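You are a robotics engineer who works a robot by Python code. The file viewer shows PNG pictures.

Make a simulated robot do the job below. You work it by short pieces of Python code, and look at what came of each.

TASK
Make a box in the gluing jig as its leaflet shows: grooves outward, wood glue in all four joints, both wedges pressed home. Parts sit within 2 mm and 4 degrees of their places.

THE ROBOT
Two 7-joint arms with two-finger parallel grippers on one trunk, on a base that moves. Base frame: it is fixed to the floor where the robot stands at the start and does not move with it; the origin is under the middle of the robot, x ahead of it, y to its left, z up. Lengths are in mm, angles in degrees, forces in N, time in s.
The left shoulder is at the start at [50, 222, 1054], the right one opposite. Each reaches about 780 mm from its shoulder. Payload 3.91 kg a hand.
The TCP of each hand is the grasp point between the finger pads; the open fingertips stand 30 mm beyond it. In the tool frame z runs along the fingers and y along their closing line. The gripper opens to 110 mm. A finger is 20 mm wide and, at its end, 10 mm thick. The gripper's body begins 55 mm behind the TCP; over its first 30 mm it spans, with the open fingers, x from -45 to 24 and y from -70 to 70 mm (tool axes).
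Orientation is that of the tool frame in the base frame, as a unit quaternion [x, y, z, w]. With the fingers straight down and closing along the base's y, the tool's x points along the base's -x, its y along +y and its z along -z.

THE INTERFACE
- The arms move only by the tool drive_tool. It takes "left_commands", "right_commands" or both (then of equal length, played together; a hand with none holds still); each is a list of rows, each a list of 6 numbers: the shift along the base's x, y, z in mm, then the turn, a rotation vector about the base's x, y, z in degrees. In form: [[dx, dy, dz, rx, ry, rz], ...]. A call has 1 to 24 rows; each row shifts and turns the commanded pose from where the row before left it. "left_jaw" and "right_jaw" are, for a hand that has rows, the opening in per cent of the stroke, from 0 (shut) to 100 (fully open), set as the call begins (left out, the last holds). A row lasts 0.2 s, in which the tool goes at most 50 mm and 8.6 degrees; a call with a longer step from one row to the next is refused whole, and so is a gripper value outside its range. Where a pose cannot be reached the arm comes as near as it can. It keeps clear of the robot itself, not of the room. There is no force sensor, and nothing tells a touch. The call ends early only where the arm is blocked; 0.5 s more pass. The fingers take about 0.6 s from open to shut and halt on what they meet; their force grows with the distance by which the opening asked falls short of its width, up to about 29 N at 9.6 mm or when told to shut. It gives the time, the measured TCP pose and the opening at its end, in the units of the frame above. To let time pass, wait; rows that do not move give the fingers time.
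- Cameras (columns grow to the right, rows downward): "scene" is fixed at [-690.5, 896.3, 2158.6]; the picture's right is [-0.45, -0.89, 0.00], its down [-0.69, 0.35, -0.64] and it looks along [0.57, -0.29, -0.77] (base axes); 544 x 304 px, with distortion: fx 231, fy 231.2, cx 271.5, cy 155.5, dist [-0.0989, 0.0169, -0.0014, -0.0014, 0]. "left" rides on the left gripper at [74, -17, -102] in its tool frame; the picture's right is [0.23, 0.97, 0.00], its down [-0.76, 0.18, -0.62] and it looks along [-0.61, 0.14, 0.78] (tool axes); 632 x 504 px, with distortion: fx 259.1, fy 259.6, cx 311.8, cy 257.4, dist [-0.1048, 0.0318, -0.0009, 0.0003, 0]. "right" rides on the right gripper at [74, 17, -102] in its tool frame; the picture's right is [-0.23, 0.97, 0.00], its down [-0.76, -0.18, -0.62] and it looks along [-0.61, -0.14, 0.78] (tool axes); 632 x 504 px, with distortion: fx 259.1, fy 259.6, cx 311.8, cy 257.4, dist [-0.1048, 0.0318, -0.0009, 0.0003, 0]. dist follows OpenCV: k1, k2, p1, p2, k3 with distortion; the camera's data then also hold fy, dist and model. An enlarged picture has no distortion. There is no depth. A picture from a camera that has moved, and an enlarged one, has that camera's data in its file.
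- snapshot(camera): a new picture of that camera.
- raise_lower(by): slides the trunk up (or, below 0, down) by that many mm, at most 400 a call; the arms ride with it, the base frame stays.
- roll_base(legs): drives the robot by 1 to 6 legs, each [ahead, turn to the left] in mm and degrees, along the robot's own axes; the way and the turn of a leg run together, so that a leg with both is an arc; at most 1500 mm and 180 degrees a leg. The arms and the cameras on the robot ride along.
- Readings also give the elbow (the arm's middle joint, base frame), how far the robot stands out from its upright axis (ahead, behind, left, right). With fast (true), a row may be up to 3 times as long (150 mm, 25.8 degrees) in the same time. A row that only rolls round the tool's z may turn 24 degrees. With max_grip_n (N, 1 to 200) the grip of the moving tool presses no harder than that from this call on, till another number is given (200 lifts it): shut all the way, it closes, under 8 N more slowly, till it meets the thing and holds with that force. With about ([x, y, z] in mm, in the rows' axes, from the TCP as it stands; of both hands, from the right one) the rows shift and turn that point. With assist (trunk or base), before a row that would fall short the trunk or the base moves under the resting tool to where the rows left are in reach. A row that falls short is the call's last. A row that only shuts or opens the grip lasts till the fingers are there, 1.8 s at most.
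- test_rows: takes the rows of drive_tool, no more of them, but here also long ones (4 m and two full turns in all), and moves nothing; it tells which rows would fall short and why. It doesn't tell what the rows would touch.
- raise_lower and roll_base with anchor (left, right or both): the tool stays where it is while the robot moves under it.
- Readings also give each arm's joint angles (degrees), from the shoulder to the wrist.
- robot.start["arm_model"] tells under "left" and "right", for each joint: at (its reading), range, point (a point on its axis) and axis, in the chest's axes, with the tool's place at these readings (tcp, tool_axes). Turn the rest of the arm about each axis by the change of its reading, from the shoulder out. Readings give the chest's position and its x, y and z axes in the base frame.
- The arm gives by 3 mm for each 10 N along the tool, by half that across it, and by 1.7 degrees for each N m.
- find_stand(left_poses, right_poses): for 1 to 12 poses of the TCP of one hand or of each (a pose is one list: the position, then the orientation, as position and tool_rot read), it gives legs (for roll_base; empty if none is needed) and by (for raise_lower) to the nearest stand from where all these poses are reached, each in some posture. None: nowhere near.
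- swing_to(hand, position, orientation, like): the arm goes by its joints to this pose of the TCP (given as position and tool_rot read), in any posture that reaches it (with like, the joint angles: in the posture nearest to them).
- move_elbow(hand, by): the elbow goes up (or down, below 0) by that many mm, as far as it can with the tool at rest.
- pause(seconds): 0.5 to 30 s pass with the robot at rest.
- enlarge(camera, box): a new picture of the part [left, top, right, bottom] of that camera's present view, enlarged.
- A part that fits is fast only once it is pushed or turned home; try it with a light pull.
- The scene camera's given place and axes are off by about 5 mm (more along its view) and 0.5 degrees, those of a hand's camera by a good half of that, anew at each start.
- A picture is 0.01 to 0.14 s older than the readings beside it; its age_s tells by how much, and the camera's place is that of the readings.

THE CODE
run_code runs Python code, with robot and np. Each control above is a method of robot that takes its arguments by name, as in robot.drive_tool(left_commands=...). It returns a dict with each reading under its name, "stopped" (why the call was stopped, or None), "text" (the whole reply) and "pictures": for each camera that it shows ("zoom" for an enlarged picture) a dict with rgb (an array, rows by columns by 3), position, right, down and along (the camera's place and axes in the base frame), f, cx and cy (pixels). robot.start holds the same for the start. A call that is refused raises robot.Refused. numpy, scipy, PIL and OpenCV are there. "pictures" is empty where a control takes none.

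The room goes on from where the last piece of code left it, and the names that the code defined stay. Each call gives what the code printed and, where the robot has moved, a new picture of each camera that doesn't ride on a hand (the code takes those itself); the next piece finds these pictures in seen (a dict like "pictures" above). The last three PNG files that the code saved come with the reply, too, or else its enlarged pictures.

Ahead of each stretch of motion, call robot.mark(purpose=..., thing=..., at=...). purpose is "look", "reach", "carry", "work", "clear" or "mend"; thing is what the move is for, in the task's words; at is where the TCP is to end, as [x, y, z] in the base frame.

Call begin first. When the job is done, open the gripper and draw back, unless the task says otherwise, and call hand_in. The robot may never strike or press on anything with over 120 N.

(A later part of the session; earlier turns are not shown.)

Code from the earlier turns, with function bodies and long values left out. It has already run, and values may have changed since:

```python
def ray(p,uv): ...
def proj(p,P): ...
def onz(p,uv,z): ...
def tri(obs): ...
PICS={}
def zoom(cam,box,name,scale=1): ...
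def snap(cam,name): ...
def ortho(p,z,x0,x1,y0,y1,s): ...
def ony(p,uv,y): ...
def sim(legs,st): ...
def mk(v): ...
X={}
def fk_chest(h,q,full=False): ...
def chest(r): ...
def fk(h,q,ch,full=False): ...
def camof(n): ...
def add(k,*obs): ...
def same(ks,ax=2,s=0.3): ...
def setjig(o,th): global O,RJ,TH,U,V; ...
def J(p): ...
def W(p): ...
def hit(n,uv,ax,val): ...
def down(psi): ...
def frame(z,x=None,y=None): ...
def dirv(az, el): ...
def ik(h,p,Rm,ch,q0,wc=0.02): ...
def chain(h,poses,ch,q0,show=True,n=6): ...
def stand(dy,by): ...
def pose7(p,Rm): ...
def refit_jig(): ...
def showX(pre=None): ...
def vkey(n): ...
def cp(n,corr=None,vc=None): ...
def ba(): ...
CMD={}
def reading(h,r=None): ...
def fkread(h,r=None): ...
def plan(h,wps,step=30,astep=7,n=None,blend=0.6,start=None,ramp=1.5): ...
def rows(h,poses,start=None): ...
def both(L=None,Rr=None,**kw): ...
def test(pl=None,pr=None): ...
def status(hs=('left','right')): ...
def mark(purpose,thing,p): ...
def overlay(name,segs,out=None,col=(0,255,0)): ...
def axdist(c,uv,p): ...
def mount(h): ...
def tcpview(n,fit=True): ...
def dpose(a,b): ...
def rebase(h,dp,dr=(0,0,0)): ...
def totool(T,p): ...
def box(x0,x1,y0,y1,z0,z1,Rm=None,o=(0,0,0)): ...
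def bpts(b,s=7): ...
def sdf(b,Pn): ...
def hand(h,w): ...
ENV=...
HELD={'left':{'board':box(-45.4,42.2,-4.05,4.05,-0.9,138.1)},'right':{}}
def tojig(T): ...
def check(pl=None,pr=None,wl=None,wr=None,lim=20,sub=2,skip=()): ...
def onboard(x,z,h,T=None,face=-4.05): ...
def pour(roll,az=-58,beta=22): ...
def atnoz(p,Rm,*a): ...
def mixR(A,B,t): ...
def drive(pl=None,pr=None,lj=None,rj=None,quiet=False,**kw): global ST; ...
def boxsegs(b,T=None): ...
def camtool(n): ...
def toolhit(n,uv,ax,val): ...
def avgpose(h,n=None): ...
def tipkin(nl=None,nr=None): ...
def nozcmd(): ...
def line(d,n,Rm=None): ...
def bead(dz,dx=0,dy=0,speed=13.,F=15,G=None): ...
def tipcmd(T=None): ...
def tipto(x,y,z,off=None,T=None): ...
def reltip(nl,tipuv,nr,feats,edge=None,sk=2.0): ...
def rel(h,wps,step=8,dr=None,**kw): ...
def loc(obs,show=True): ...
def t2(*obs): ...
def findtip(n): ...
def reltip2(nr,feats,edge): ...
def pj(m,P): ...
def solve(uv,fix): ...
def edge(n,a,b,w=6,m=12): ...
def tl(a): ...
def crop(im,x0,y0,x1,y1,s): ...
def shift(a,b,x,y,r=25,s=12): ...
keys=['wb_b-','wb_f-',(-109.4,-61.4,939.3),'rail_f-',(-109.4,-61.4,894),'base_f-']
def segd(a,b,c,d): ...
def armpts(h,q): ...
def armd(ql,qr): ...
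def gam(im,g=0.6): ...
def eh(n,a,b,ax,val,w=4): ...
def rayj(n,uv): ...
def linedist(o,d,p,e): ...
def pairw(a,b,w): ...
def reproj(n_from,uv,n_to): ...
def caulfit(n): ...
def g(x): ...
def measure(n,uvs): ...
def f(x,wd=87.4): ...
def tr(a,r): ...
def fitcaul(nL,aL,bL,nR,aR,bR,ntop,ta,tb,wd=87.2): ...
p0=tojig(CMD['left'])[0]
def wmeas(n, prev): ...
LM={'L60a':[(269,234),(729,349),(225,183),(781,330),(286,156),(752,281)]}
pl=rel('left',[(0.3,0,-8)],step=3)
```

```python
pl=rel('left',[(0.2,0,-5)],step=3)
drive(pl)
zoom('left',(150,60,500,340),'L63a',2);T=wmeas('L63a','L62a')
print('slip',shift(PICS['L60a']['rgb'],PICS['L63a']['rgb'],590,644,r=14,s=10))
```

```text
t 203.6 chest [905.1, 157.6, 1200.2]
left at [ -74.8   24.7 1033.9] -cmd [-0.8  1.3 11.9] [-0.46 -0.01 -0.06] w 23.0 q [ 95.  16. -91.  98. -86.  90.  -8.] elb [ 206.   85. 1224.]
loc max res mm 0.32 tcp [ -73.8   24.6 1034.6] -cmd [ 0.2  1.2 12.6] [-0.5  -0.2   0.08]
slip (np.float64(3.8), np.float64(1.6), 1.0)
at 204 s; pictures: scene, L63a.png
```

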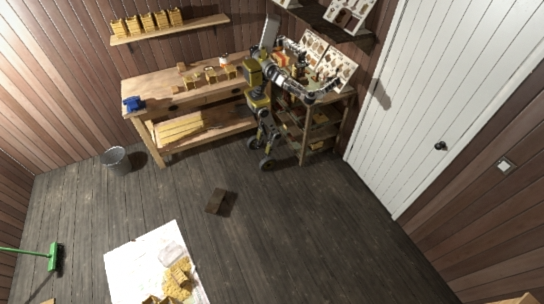

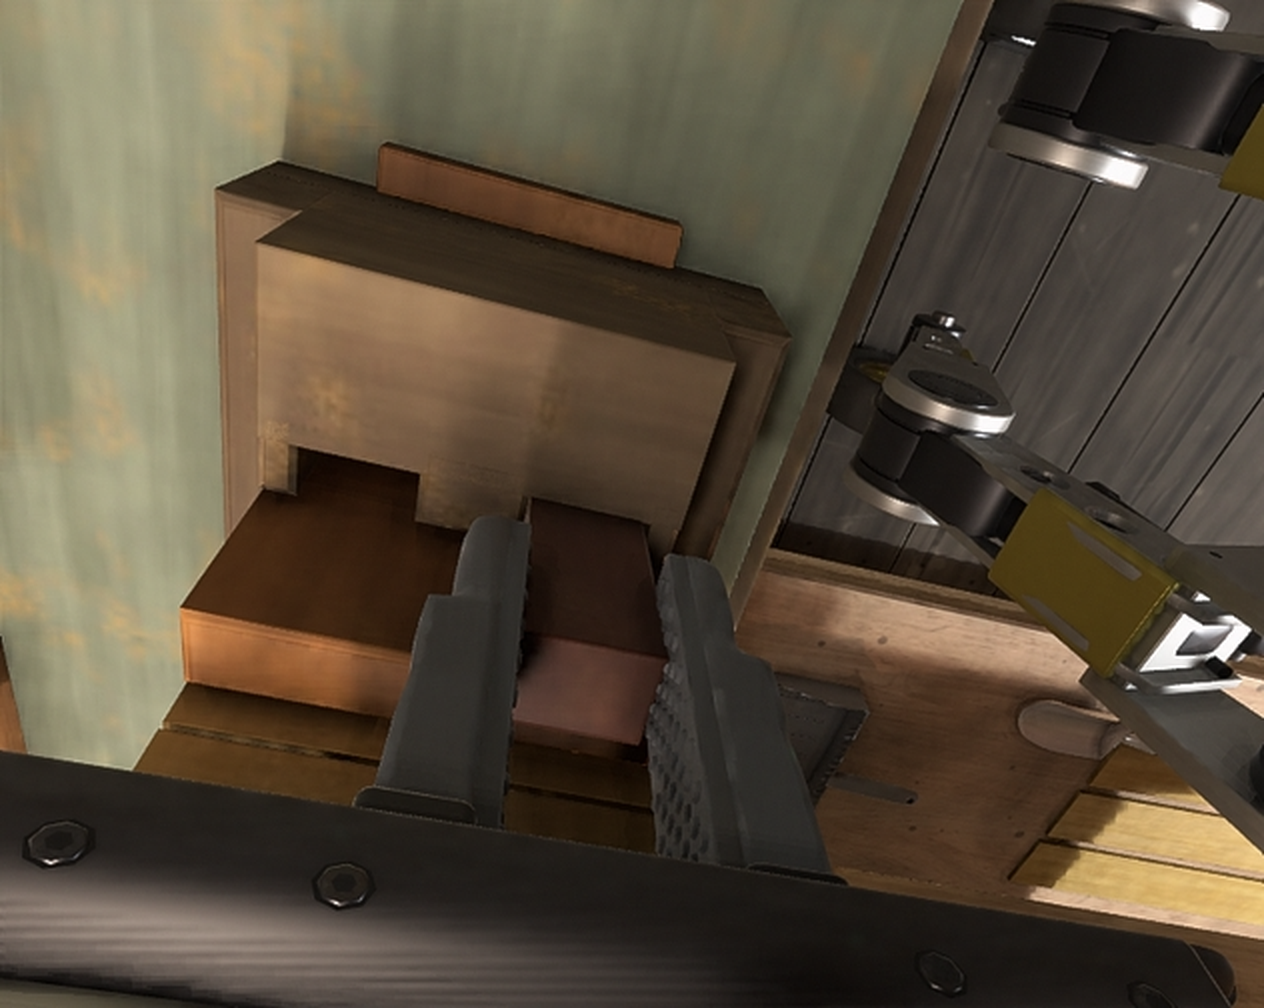

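```python
p0=tojig(CMD['left'])[0];print(p0)
a=plan('left',[((p0[0]-0.3,p0[1],1033.5),down(180))],n=2)
mark('clear','wedge',(-74,23.5,1066))
drive(a,quiet=True);drive([CMD['left']],lj=32,quiet=True)
HELD['left']={};ENV['w2']=box(-79.8,-61,12,36,926,1030);ENV['caul']=box(-61.2,-45.1,-43.7,43.7,922,1017)
a=plan('left',[((p0[0]-0.5,p0[1],1068),down(180))],step=16)
drive(a,quiet=True)
b=plan('left',[((-62,-4,1069),tl(1.5),14),((-60.0,-8.3,1052),tl(2),8)],blend=0.4)
check(b,None,wl=0,lim=10)
mark('mend','caul',(-59,-8,1036))
drive(b,lj=0)
zoom('left',(150,60,500,340),'L64a',2);zoom('right',(105,85,185,205),'R64b',2)
```

```text
[ -74.    23.4 1022. ]
clearance [((3.5, 6.0), ('L:fin+1', 'B')), ((3.5, 6.0), ('L:fin-1', 'B')), ((3.8, 6.0), ('L:tip+1', 'B')), ((3.8, 6.0), ('L:tip-1', 'B')), ((5.0, 6.0), ('L:tip+1', 'caul')), ((5.0, 6.0), ('L:tip-1', 'caul')), ((7.5, 3.5), ('L:tip+1', 'w2')), ((8.1, 0.5), ('L:tip-1', 'w2'))]
t 207.6 chest [905.0, 156.3, 1199.6]
left at [ -59.3   -6.4 1049.9] -cmd [ 0.7  1.9 -2.1] [-0.08  0.05 -0.18] w 0.0 q [ 96.  16. -90.  91. -84.  93. -15.] elb [ 205.   85. 1234.]
at 208 s; pictures: scene, L64a.png, R64b.png
```

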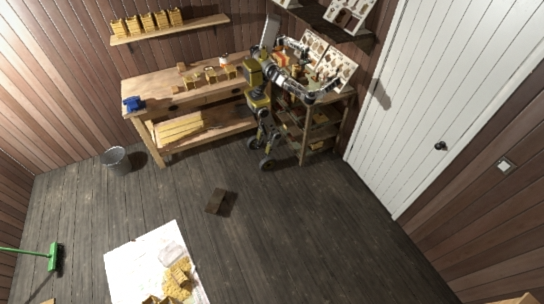

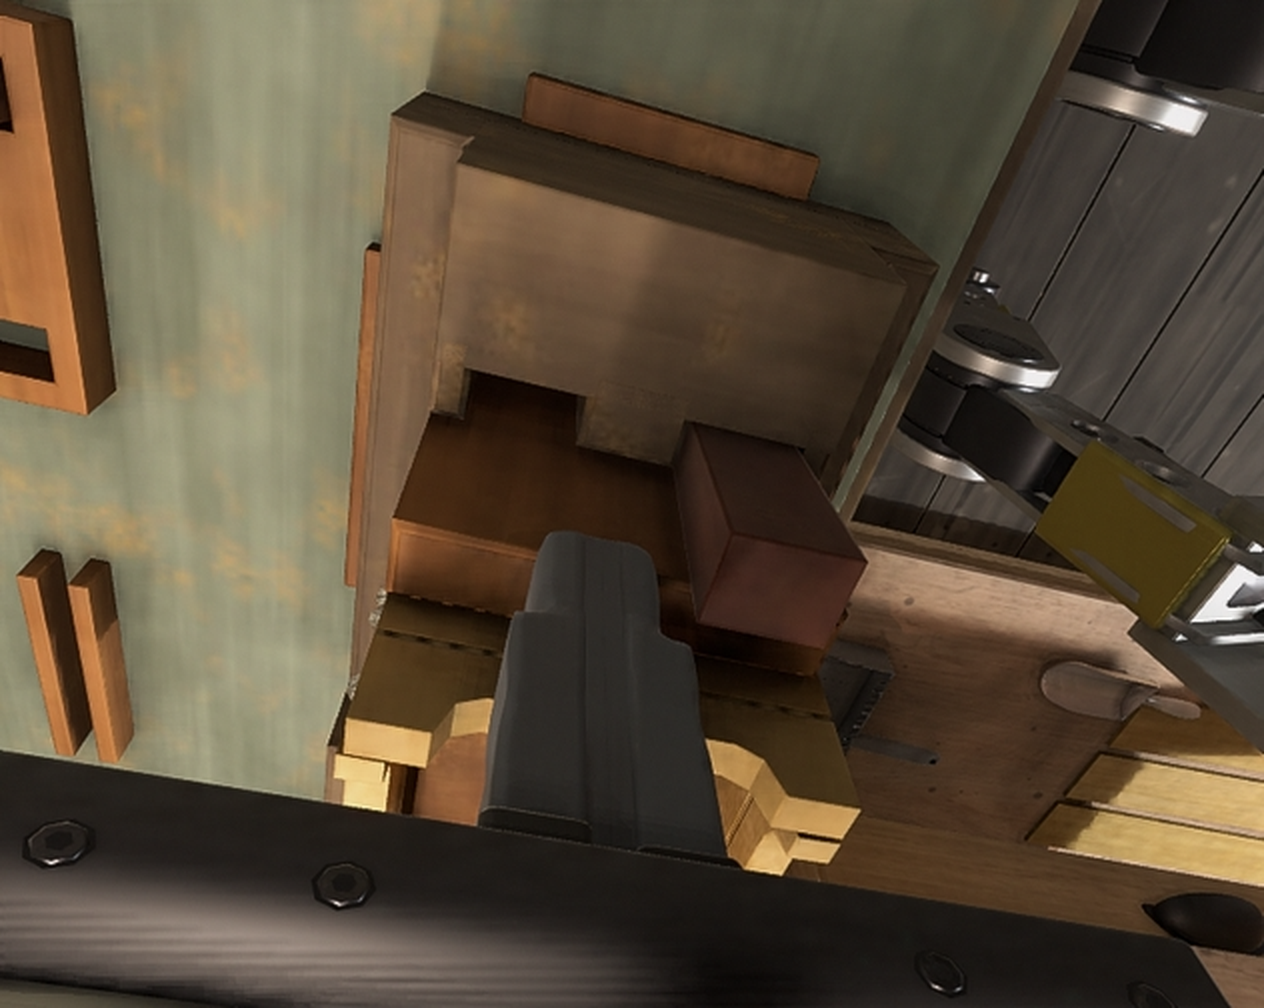

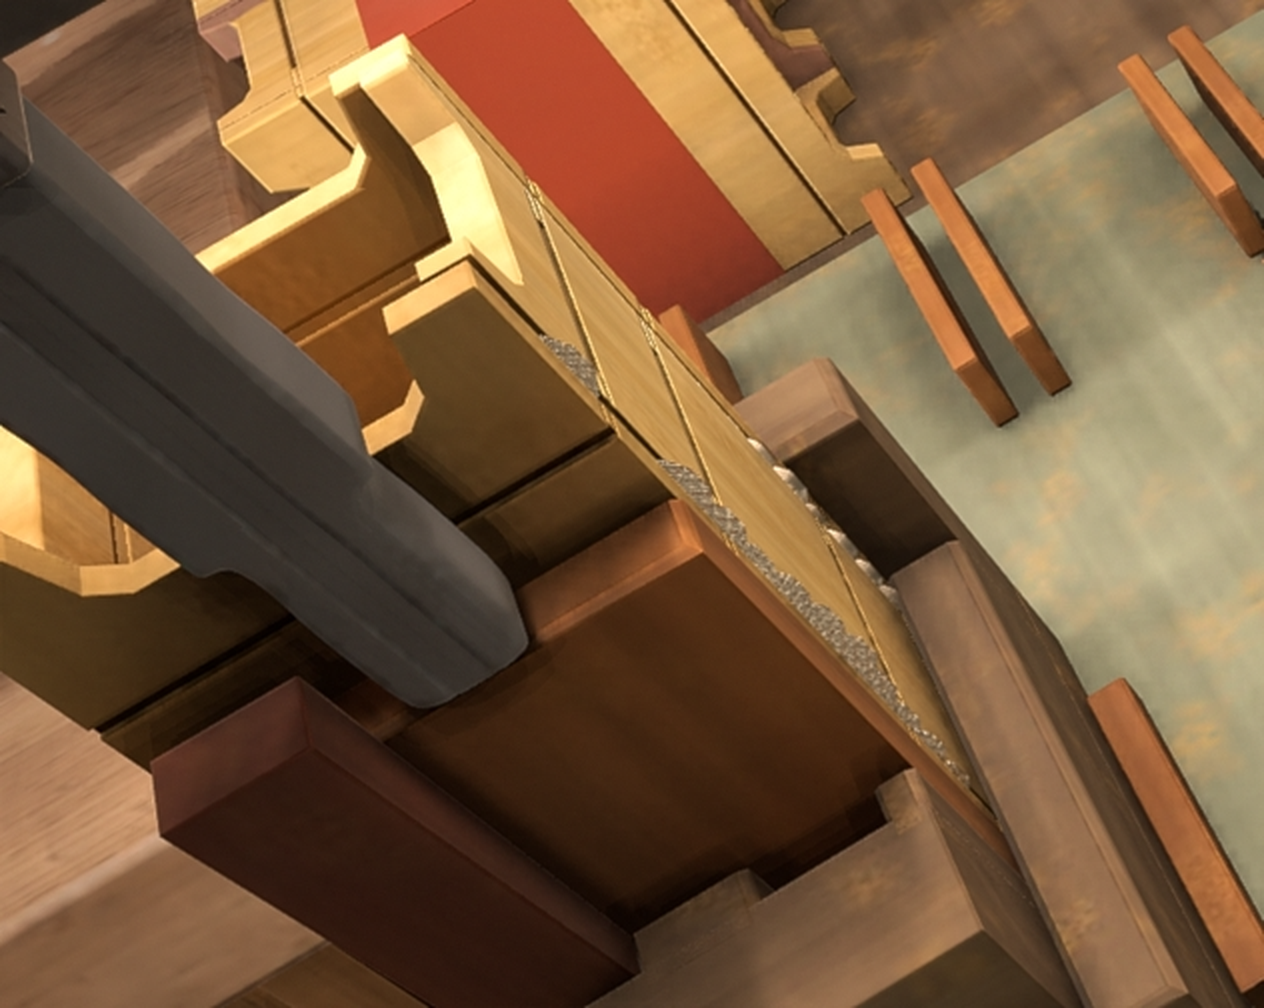

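```python
LM['L64a']=[(459,163),(907,284),(392,115),(937,268),(424,92),(888,222)]
T=measure('L64a',LM['L64a'])
print('tip',T[0]+T[1]@[0,0,30])
print('wedge top',pairw(('L64a',(733,533)),('L64a',(866,562)),23.8),pairw(('L64a',(699,623)),('L64a',(826,649)),23.8))
print('B',pairw(('L64a',(345,719)),('L64a',(860,808)),87.4))
print('caul',hit('L64a',(392,517),2,1015.4))
print('finger',[toolhit('L64a',u,0,x).round(1) for u in [(553,532),(640,545)] for x in (8,10)])
print(t2(('L64a',(596,538)),('R64b',(470,692))))
```

```text
loc max res mm 0.51 tcp [ -58.7   -7.4 1051.4] -cmd [ 1.3  0.9 -0.6] [ 0.07 -0.09  0.02]
tip [ -57.57845807   -7.38884474 1021.43872551]
wedge top [[-77.37, 12.82, 1025.73], [-77.4, 36.62, 1025.73]] [[-61.08, 11.91, 1029.27], [-61.03, 35.71, 1029.27]]
B [[-44.97, -43.49, 1051.82], [-45.27, 43.91, 1051.82]]
caul [ -61.2  -43.9 1015.4]
finger [array([ 8. , -8.2, 35. ]), array([10. , -8.5, 31. ]), array([ 8. ,  8. , 37.1]), array([10. ,  7.3, 33.1])]
(array([ -69.3,   -7. , 1021.1]), [1.6, 1.6])
at 208 s; pictures: none, as the robot has not moved
```

```python
a=plan('left',[((-60.0,-8.3,1046),tl(2),3),((-60.0,-8.3,1029.5),tl(2),3.5)],blend=0.3)
drive(a+[a[-1]]*3)
zoom('left',(150,60,500,340),'L65a',2);T=wmeas('L65a','L64a');zoom('right',(105,85,185,205),'R65b',2)
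print({k:tuple(map(float,shift(PICS['R64b']['rgb'],PICS['R65b']['rgb'],x,y,r=16,s=25)[:2])) for k,(x,y) in dict(block=(982,928),rib=(912,770),fence=(830,358),caul=(680,512),B=(390,320),Nb=(420,268),A=(403,45),w=(300,690)).items()})
```

```text
t 210.1 chest [906.8, 158.9, 1199.7]
left at [ -60.9   -6.4 1048.7] -cmd [-0.9  1.9 19.2] [-0.65  0.15 -0.07] w 0.0 q [ 96.  16. -90.  91. -85.  93. -15.] elb [ 209.   85. 1231.]
loc max res mm 0.53 tcp [ -58.9   -6.8 1049. ] -cmd [ 1.1  1.5 19.5] [-0.48  0.13  0.04]
{'block': (16.4, -1.6), 'rib': (15.5, -1.4), 'fence': (13.5, 0.2), 'caul': (19.5, -0.1), 'B': (22.0, -0.9), 'Nb': (21.6, -0.6), 'A': (19.2, -0.6), 'w': (19.5, -2.6)}
at 210 s; pictures: scene, L65a.png, R65b.png
```

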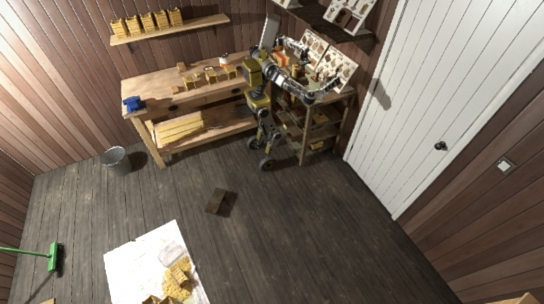

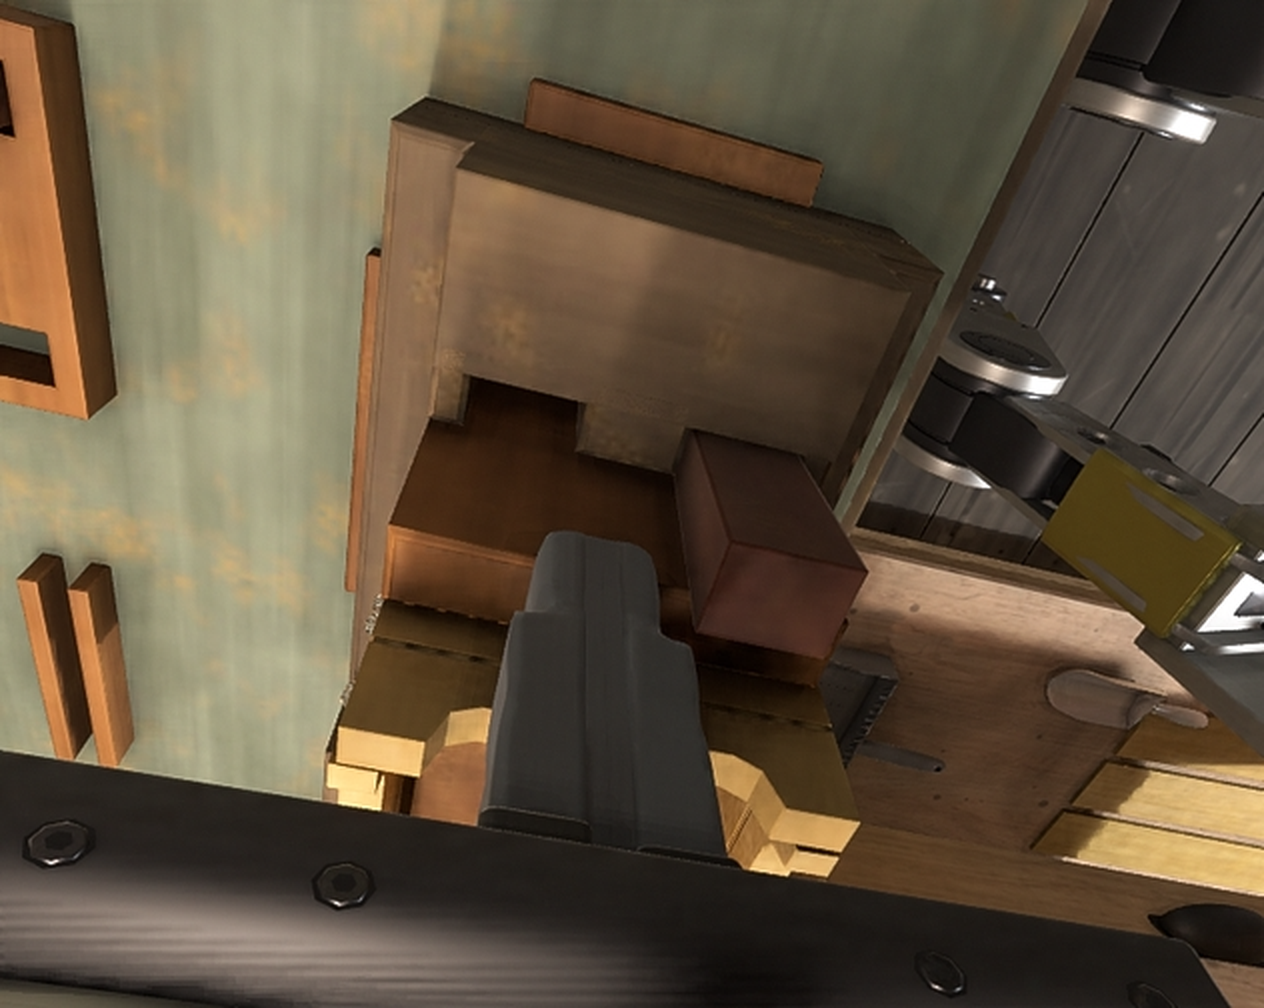

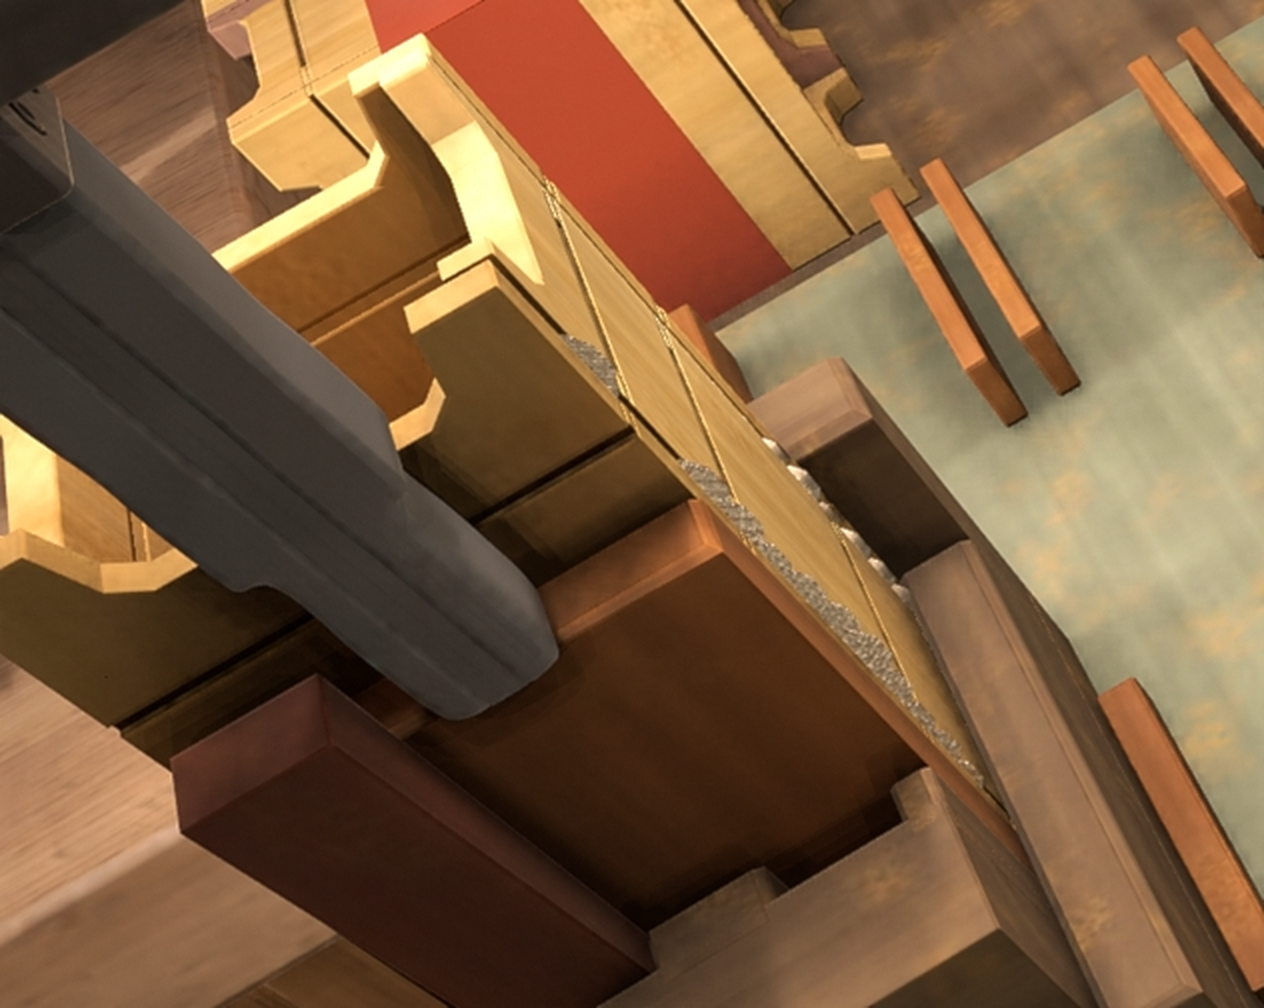

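```python
a=plan('left',[((-60.0,-8.6,1022.0),tl(2))],step=1.5)
drive(a+[a[-1]]*5)
zoom('left',(150,60,500,340),'L66a',2);T=wmeas('L66a','L65a');zoom('right',(105,85,185,205),'R66b',2)
```

```text
t 212.6 chest [906.5, 158.9, 1199.6]
left at [ -60.8   -6.9 1043.7] -cmd [-0.8  1.7 21.7] [-0.66  0.38  0.04] w 0.0 q [ 95.  16. -91.  91. -86.  92. -15.] elb [ 209.   85. 1227.]
loc max res mm 0.52 tcp [ -59.    -7.5 1044. ] -cmd [ 1.   1.1 22. ] [-0.59  0.43  0.15]
at 213 s; pictures: scene, L66a.png, R66b.png
```

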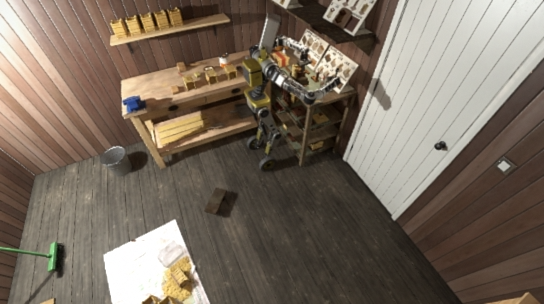

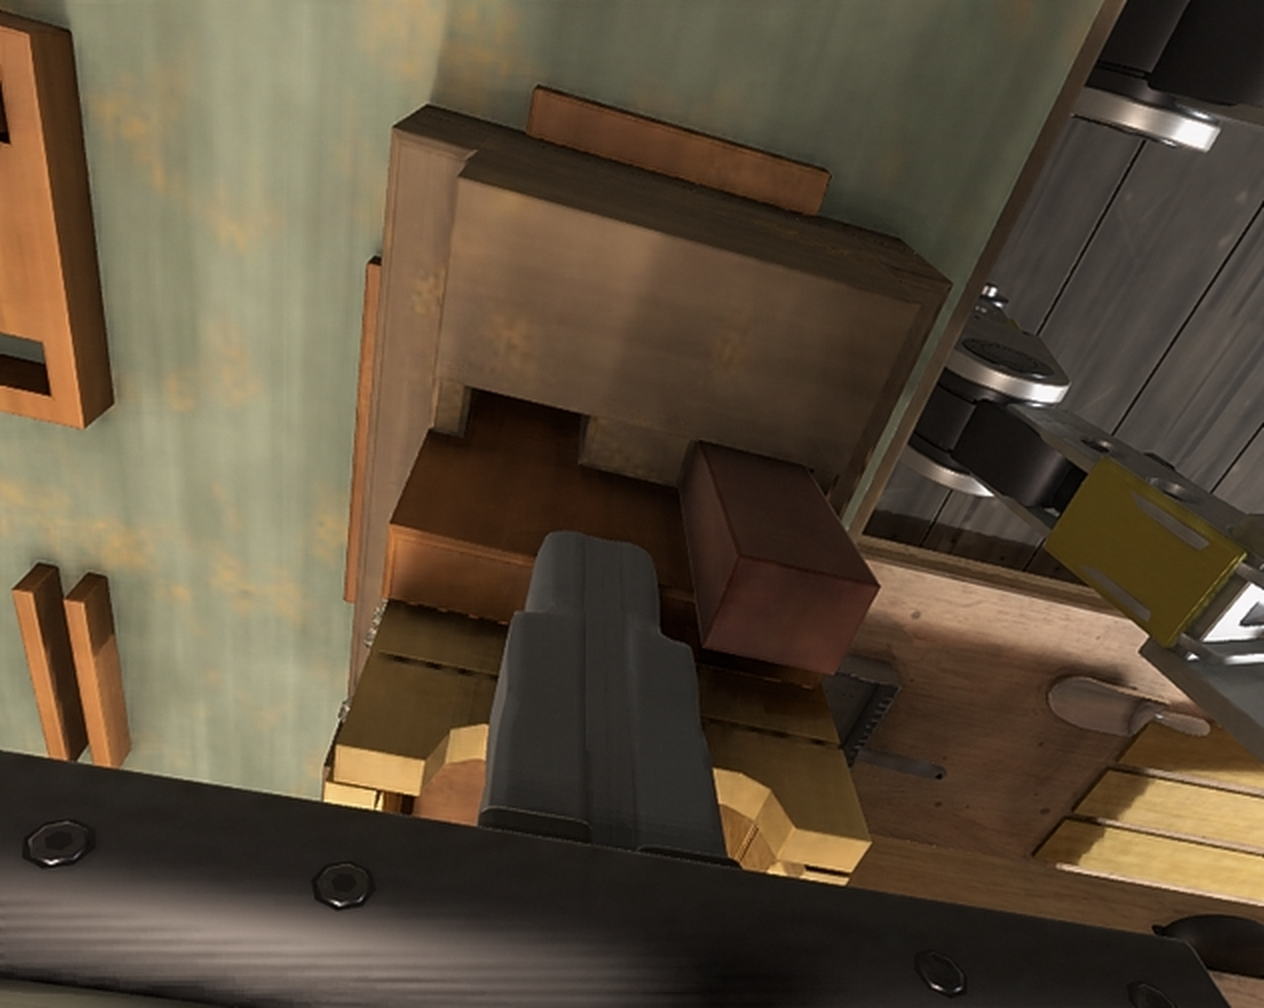

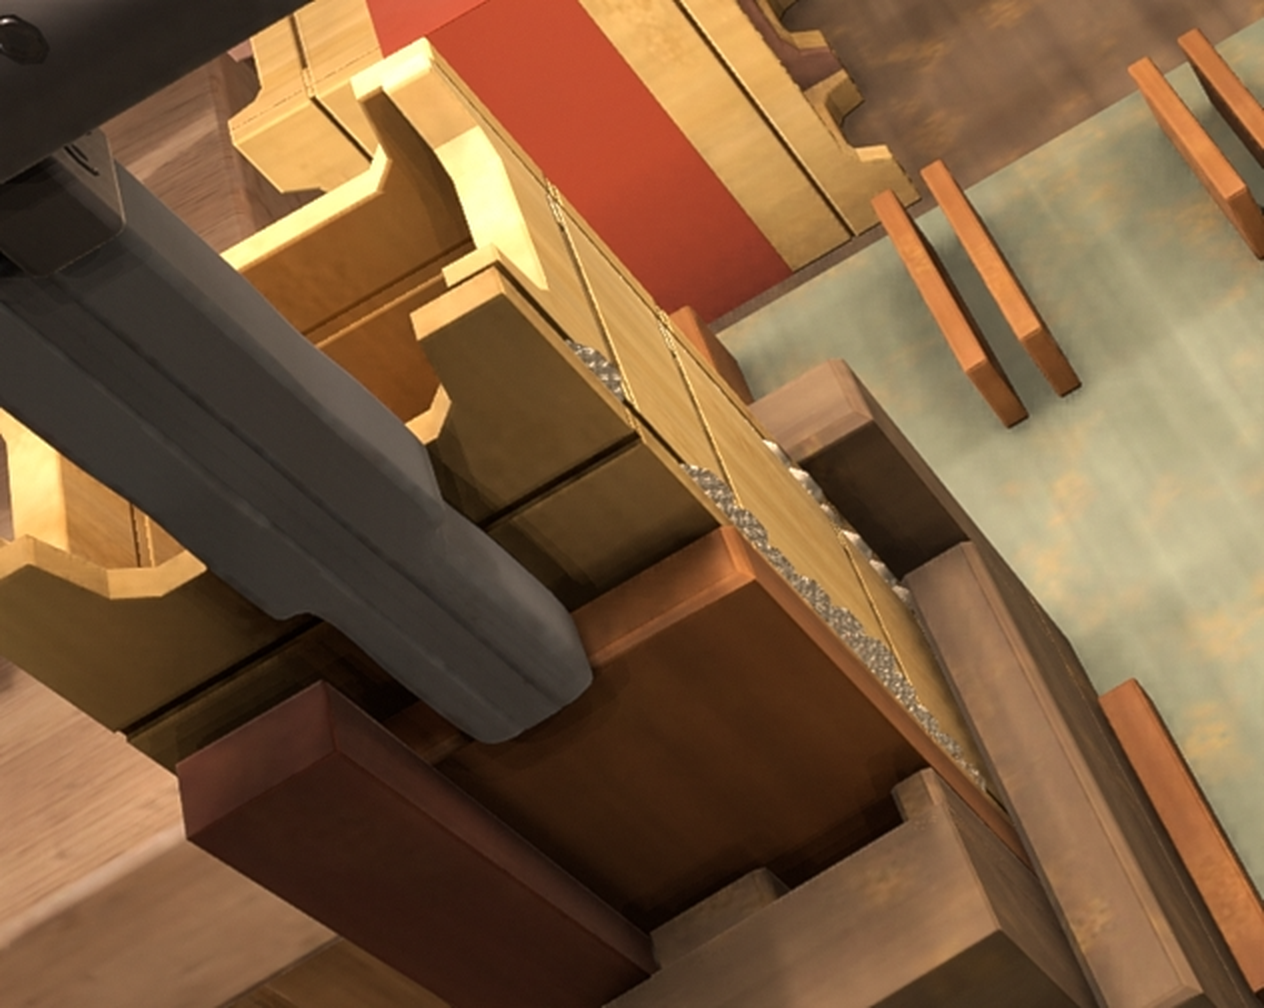

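```python
a=plan('left',[((-60.0,-8.6,1013.0),tl(2))],step=2)
drive(a+[a[-1]]*2)
zoom('left',(150,60,500,340),'L67a',2);T=wmeas('L67a','L66a');zoom('right',(105,85,185,205),'R67b',2)
```

```text
t 214.3 chest [906.6, 159.2, 1199.0]
left at [ -60.8   -6.5 1037.7] -cmd [-0.8  2.1 24.7] [-0.78  0.5   0.15] w 0.0 q [ 95.  16. -91.  91. -86.  92. -15.] elb [ 205.   85. 1223.]
loc max res mm 0.57 tcp [ -59.2   -7.1 1038.8] -cmd [ 0.8  1.5 25.8] [-0.59  0.24  0.12]
at 214 s; pictures: scene, L67a.png, R67b.png
```

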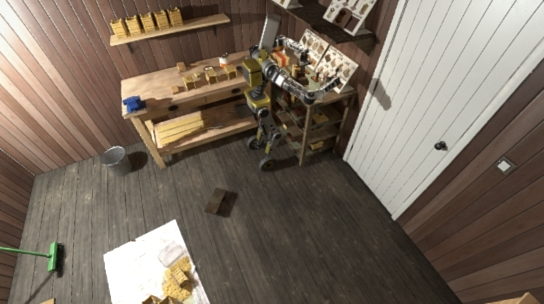

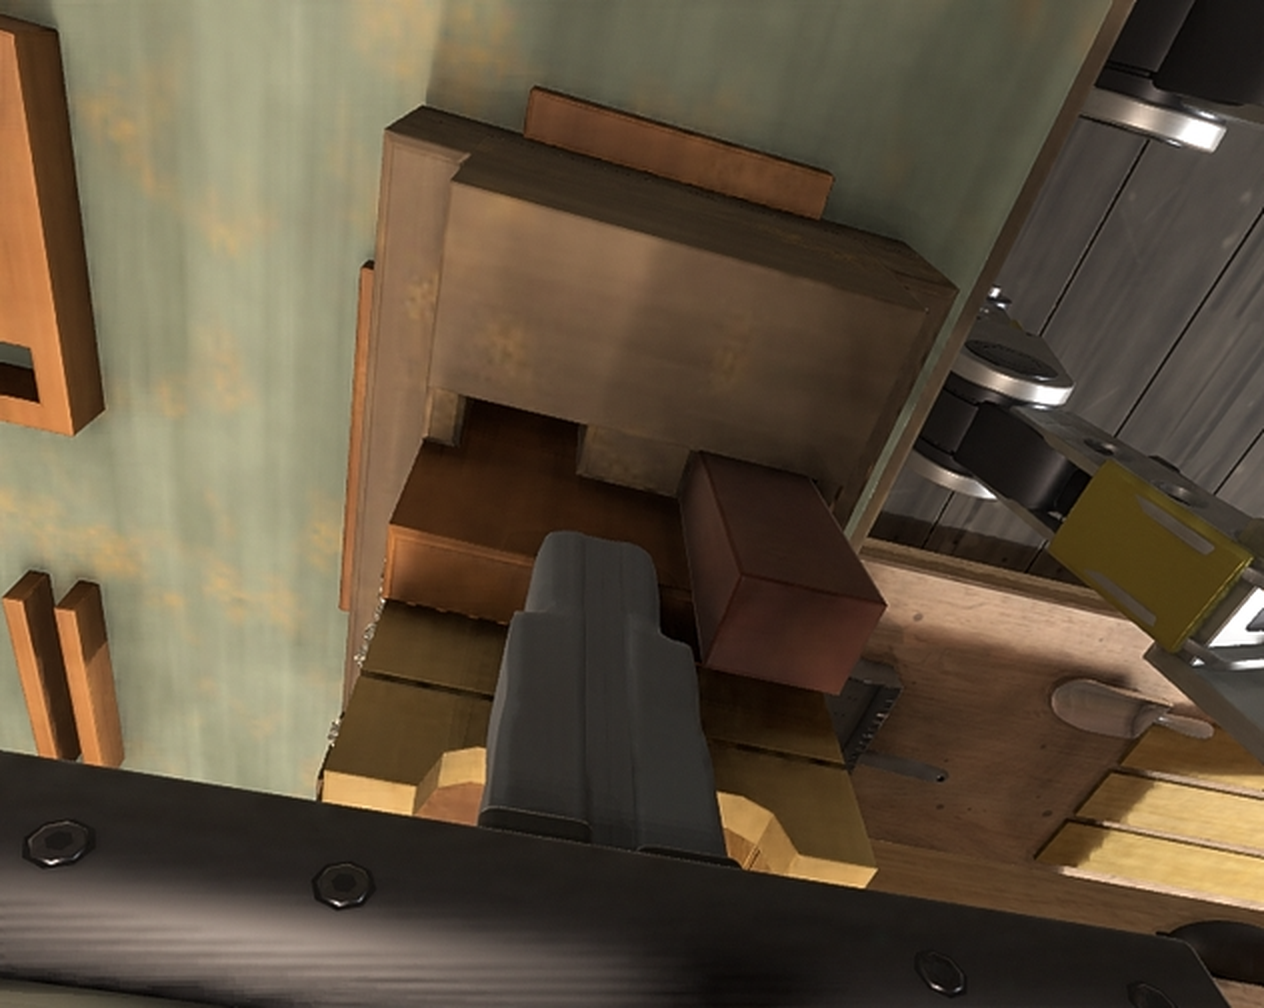

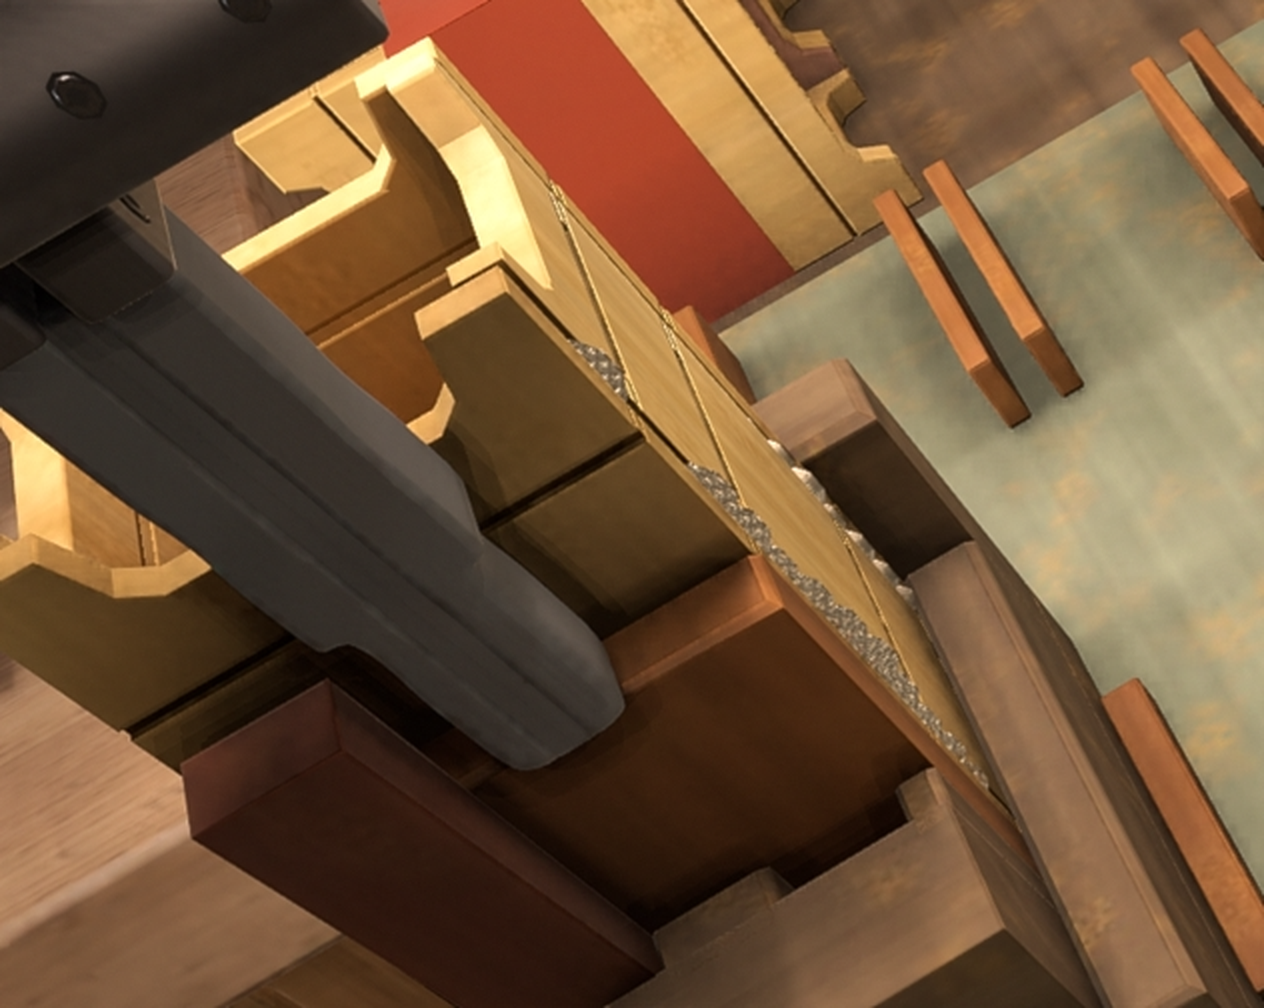

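```python
a=plan('left',[((-60.0,-8.6,1010.5),tl(2))],n=2)
drive(a+[a[-1]]*2)
zoom('left',(150,60,500,340),'L68a',2);T=wmeas('L68a','L67a')
print('wedge',hit('L68a',(709,668),0,-61.0),hit('L68a',(838,694),0,-61.0),'caul',hit('L68a',(389,524),0,-61.0),hit('L68a',(389,524),1,-43.8))
```

```text
t 215.2 chest [906.8, 159.4, 1199.1]
left at [ -60.7   -6.4 1037.6] -cmd [-0.7  2.2 27.1] [-0.78  0.61  0.04] w 0.0 q [ 95.  16. -91.  91. -86.  92. -15.] elb [ 205.   85. 1223.]
loc max res mm 0.54 tcp [ -59.1   -7.  1038.7] -cmd [ 0.9  1.6 28.2] [-0.59  0.27  0.13]
wedge [ -61.    13.  1028.1] [ -61.    35.9 1028. ] caul [ -61.   -44.1 1004.3] [ -62.4  -43.8 1006.8]
at 215 s; pictures: scene, L68a.png
```

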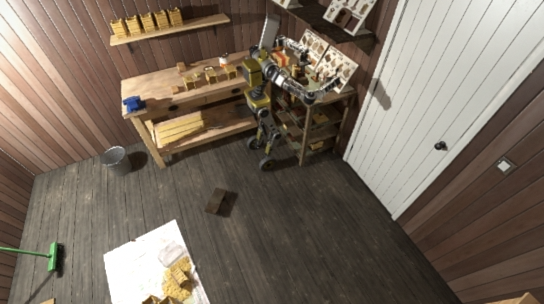

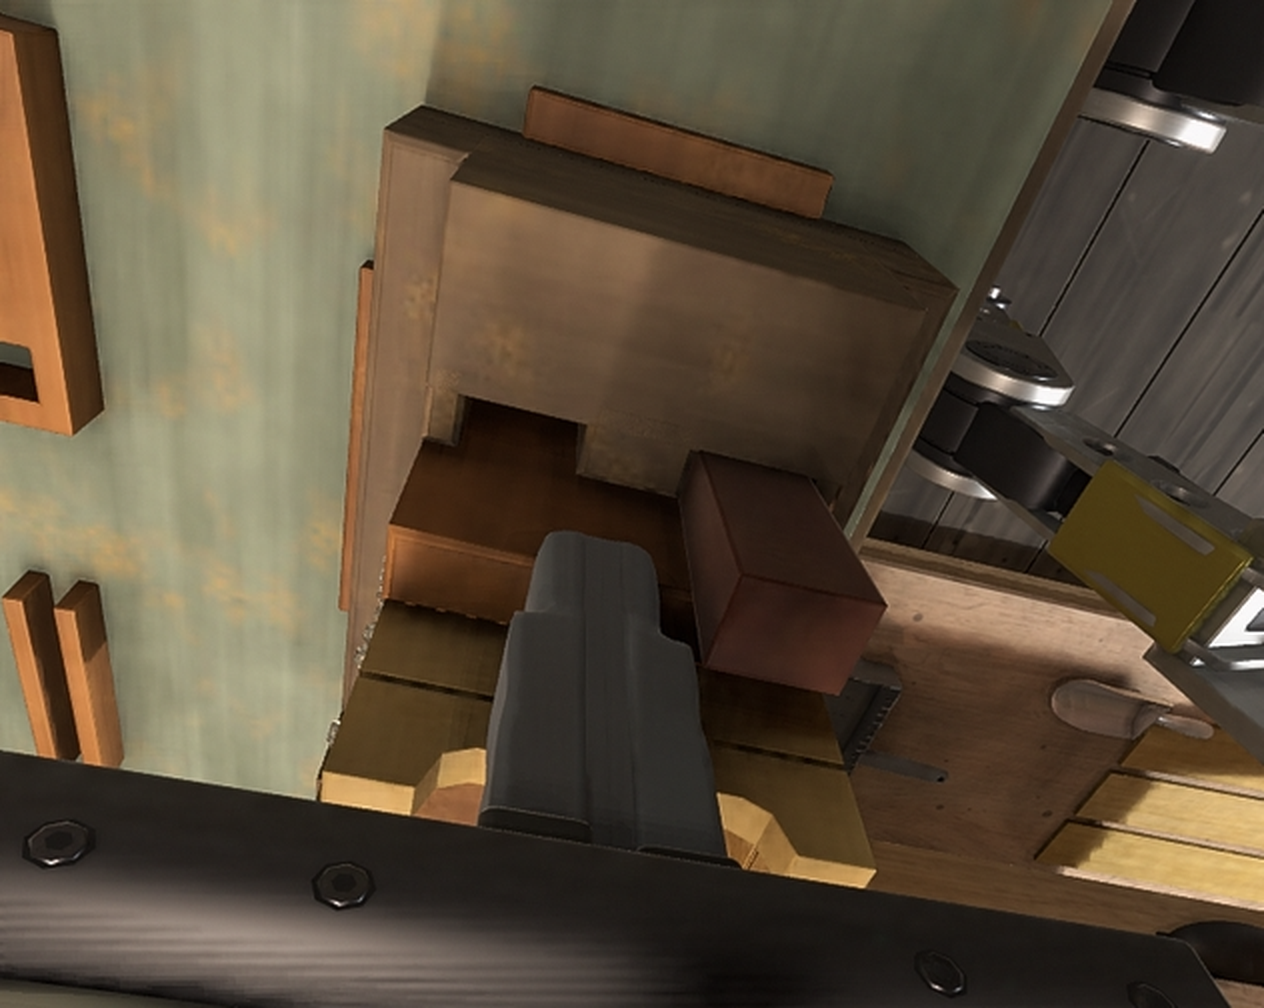

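```python
ENV['caul']=box(-61.2,-45.1,-43.7,43.7,911,1006.5)
a=plan('left',[((-60.3,-8.6,1040),tl(2),10),((-61.5,-8,1067),tl(1.5),14),((-71.2,22.6,1069),down(180),14),((-71.3,22.8,1063),down(180),5)],blend=0.3)
for p,_ in a: print(J(p).round(0),end=' ')
mark('work','wedge',(-71,23,1058))
drive(a)
zoom('left',(150,60,500,340),'L69a',2);zoom('right',(60,100,180,220),'R69b',2)
```

```text
[ -60.   -9. 1014.] [ -60.   -9. 1023.] [ -60.   -9. 1033.] [ -60.   -9. 1044.] [ -61.   -8. 1057.] [ -63.   -4. 1067.] [ -67.    9. 1068.] [ -71.   21. 1068.] [ -71.   23. 1065.] [ -71.   23. 1063.] t 217.7 chest [904.1, 155.3, 1200.0]
left at [ -71.4   25.5 1063.5] -cmd [-0.1  2.7  0.5] [-0.11 -0.12  0.05] w 0.0 q [ 97.  16. -88.  98. -83.  93.  -8.] elb [ 209.   84. 1233.]
at 218 s; pictures: scene, L69a.png, R69b.png
```

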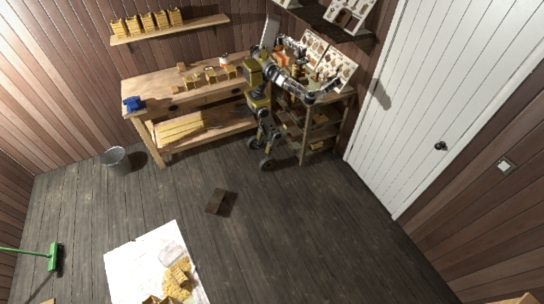

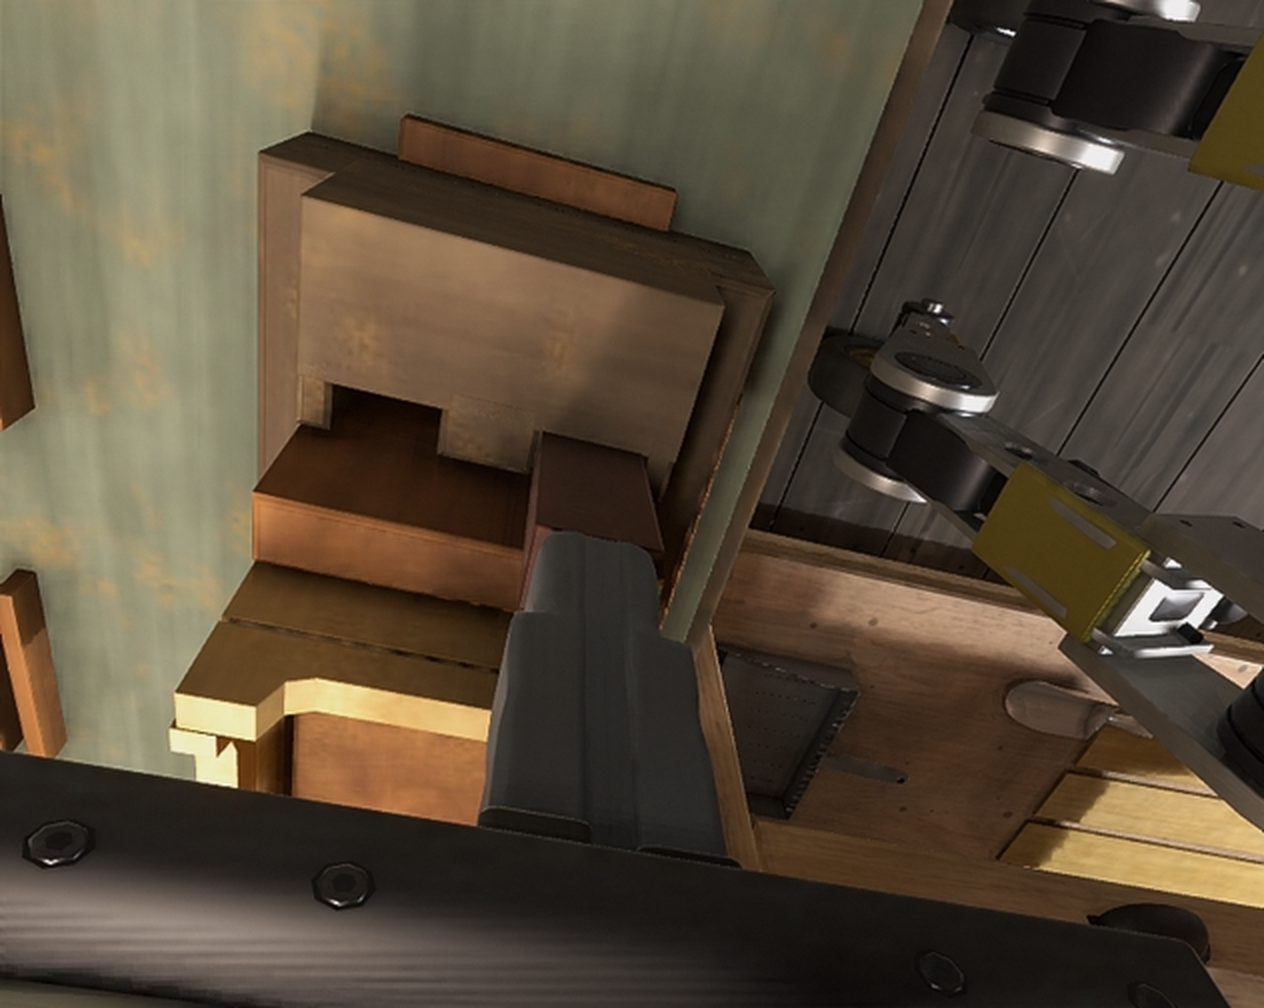

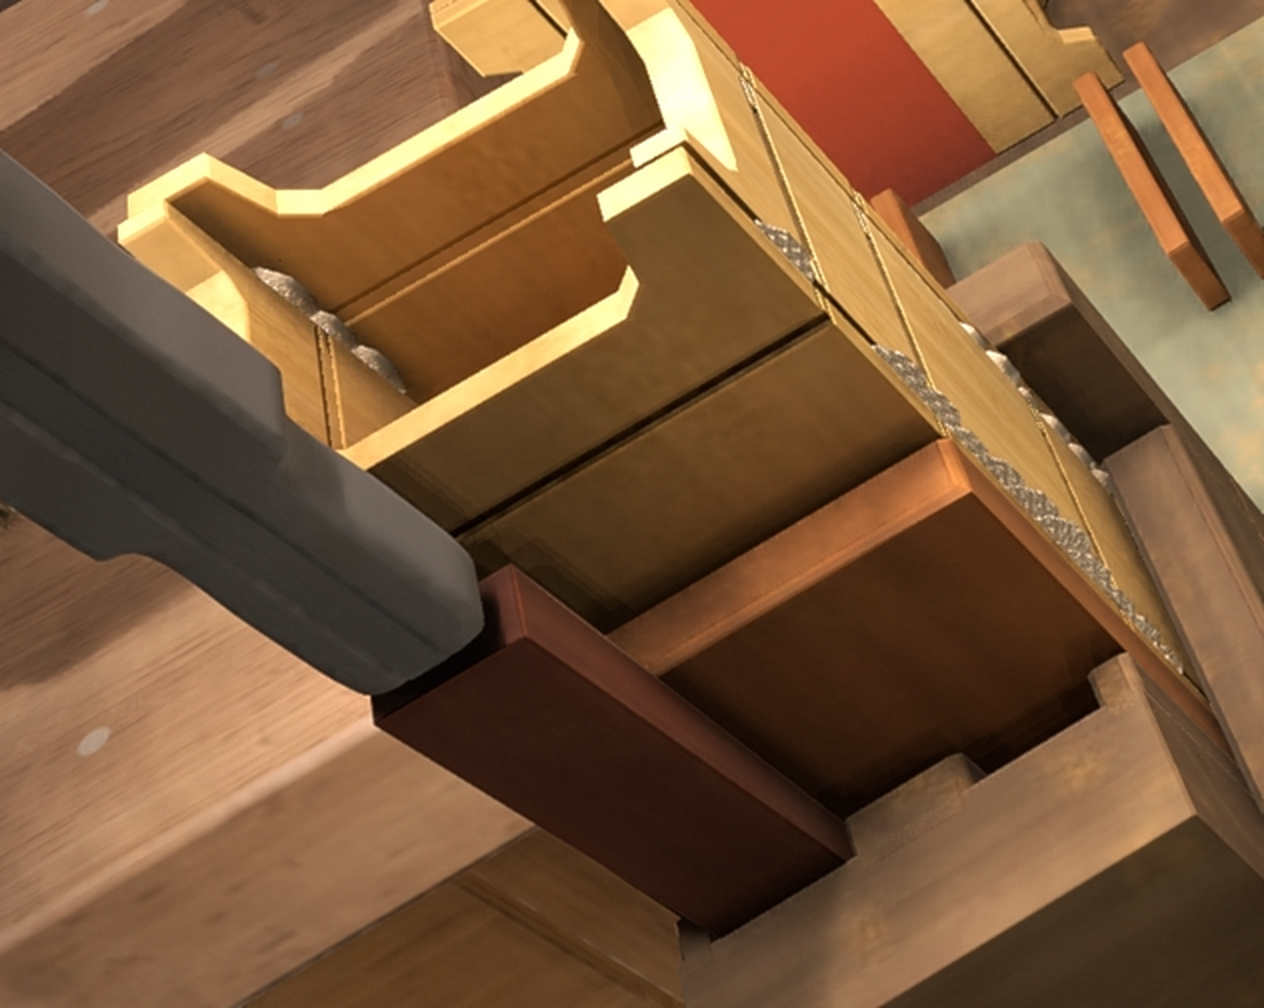

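```python
LM['L69a']=[(302,194),(723,305),(259,152),(775,292),(308,131),(751,252)]
T=measure('L69a',LM['L69a'])
a=plan('left',[((-71.3,22.8,1059),down(180),3),((-71.3,22.5,1038.5),down(180),3.5)],blend=0.3)
drive(a+[a[-1]]*2)
zoom('left',(150,60,500,340),'L70a',2);T=wmeas('L70a','L69a');zoom('right',(60,100,180,220),'R70b',2)
print({k:tuple(map(float,shift(PICS['R69b']['rgb'],PICS['R70b']['rgb'],x,y,r=16,s=45)[:2])) for k,(x,y) in dict(block=(1195,815),rib=(1125,655),mid=(960,758),caul=(950,450),B=(605,205),w=(525,640)).items()})
```

```text
loc max res mm 0.68 tcp [ -70.6   23.8 1063. ] -cmd [0.7 1.  0. ] [-0.1  -0.29  0.17]
t 219.9 chest [905.4, 159.3, 1200.4]
left at [ -72.6   24.9 1058.8] -cmd [-1.3  2.4 20.3] [-0.69  0.22  0.05] w 0.0 q [ 96.  16. -88.  98. -84.  92.  -8.] elb [ 210.   87. 1233.]
loc max res mm 0.54 tcp [ -71.3   24.7 1059.8] -cmd [ 0.   2.2 21.3] [-0.7  -0.04  0.14]
{'block': (13.8, -4.6), 'rib': (13.0, -4.5), 'mid': (12.6, -4.6), 'caul': (14.5, -4.9), 'B': (16.8, -6.5), 'w': (16.6, -7.4)}
at 220 s; pictures: scene, L70a.png, R70b.png
```

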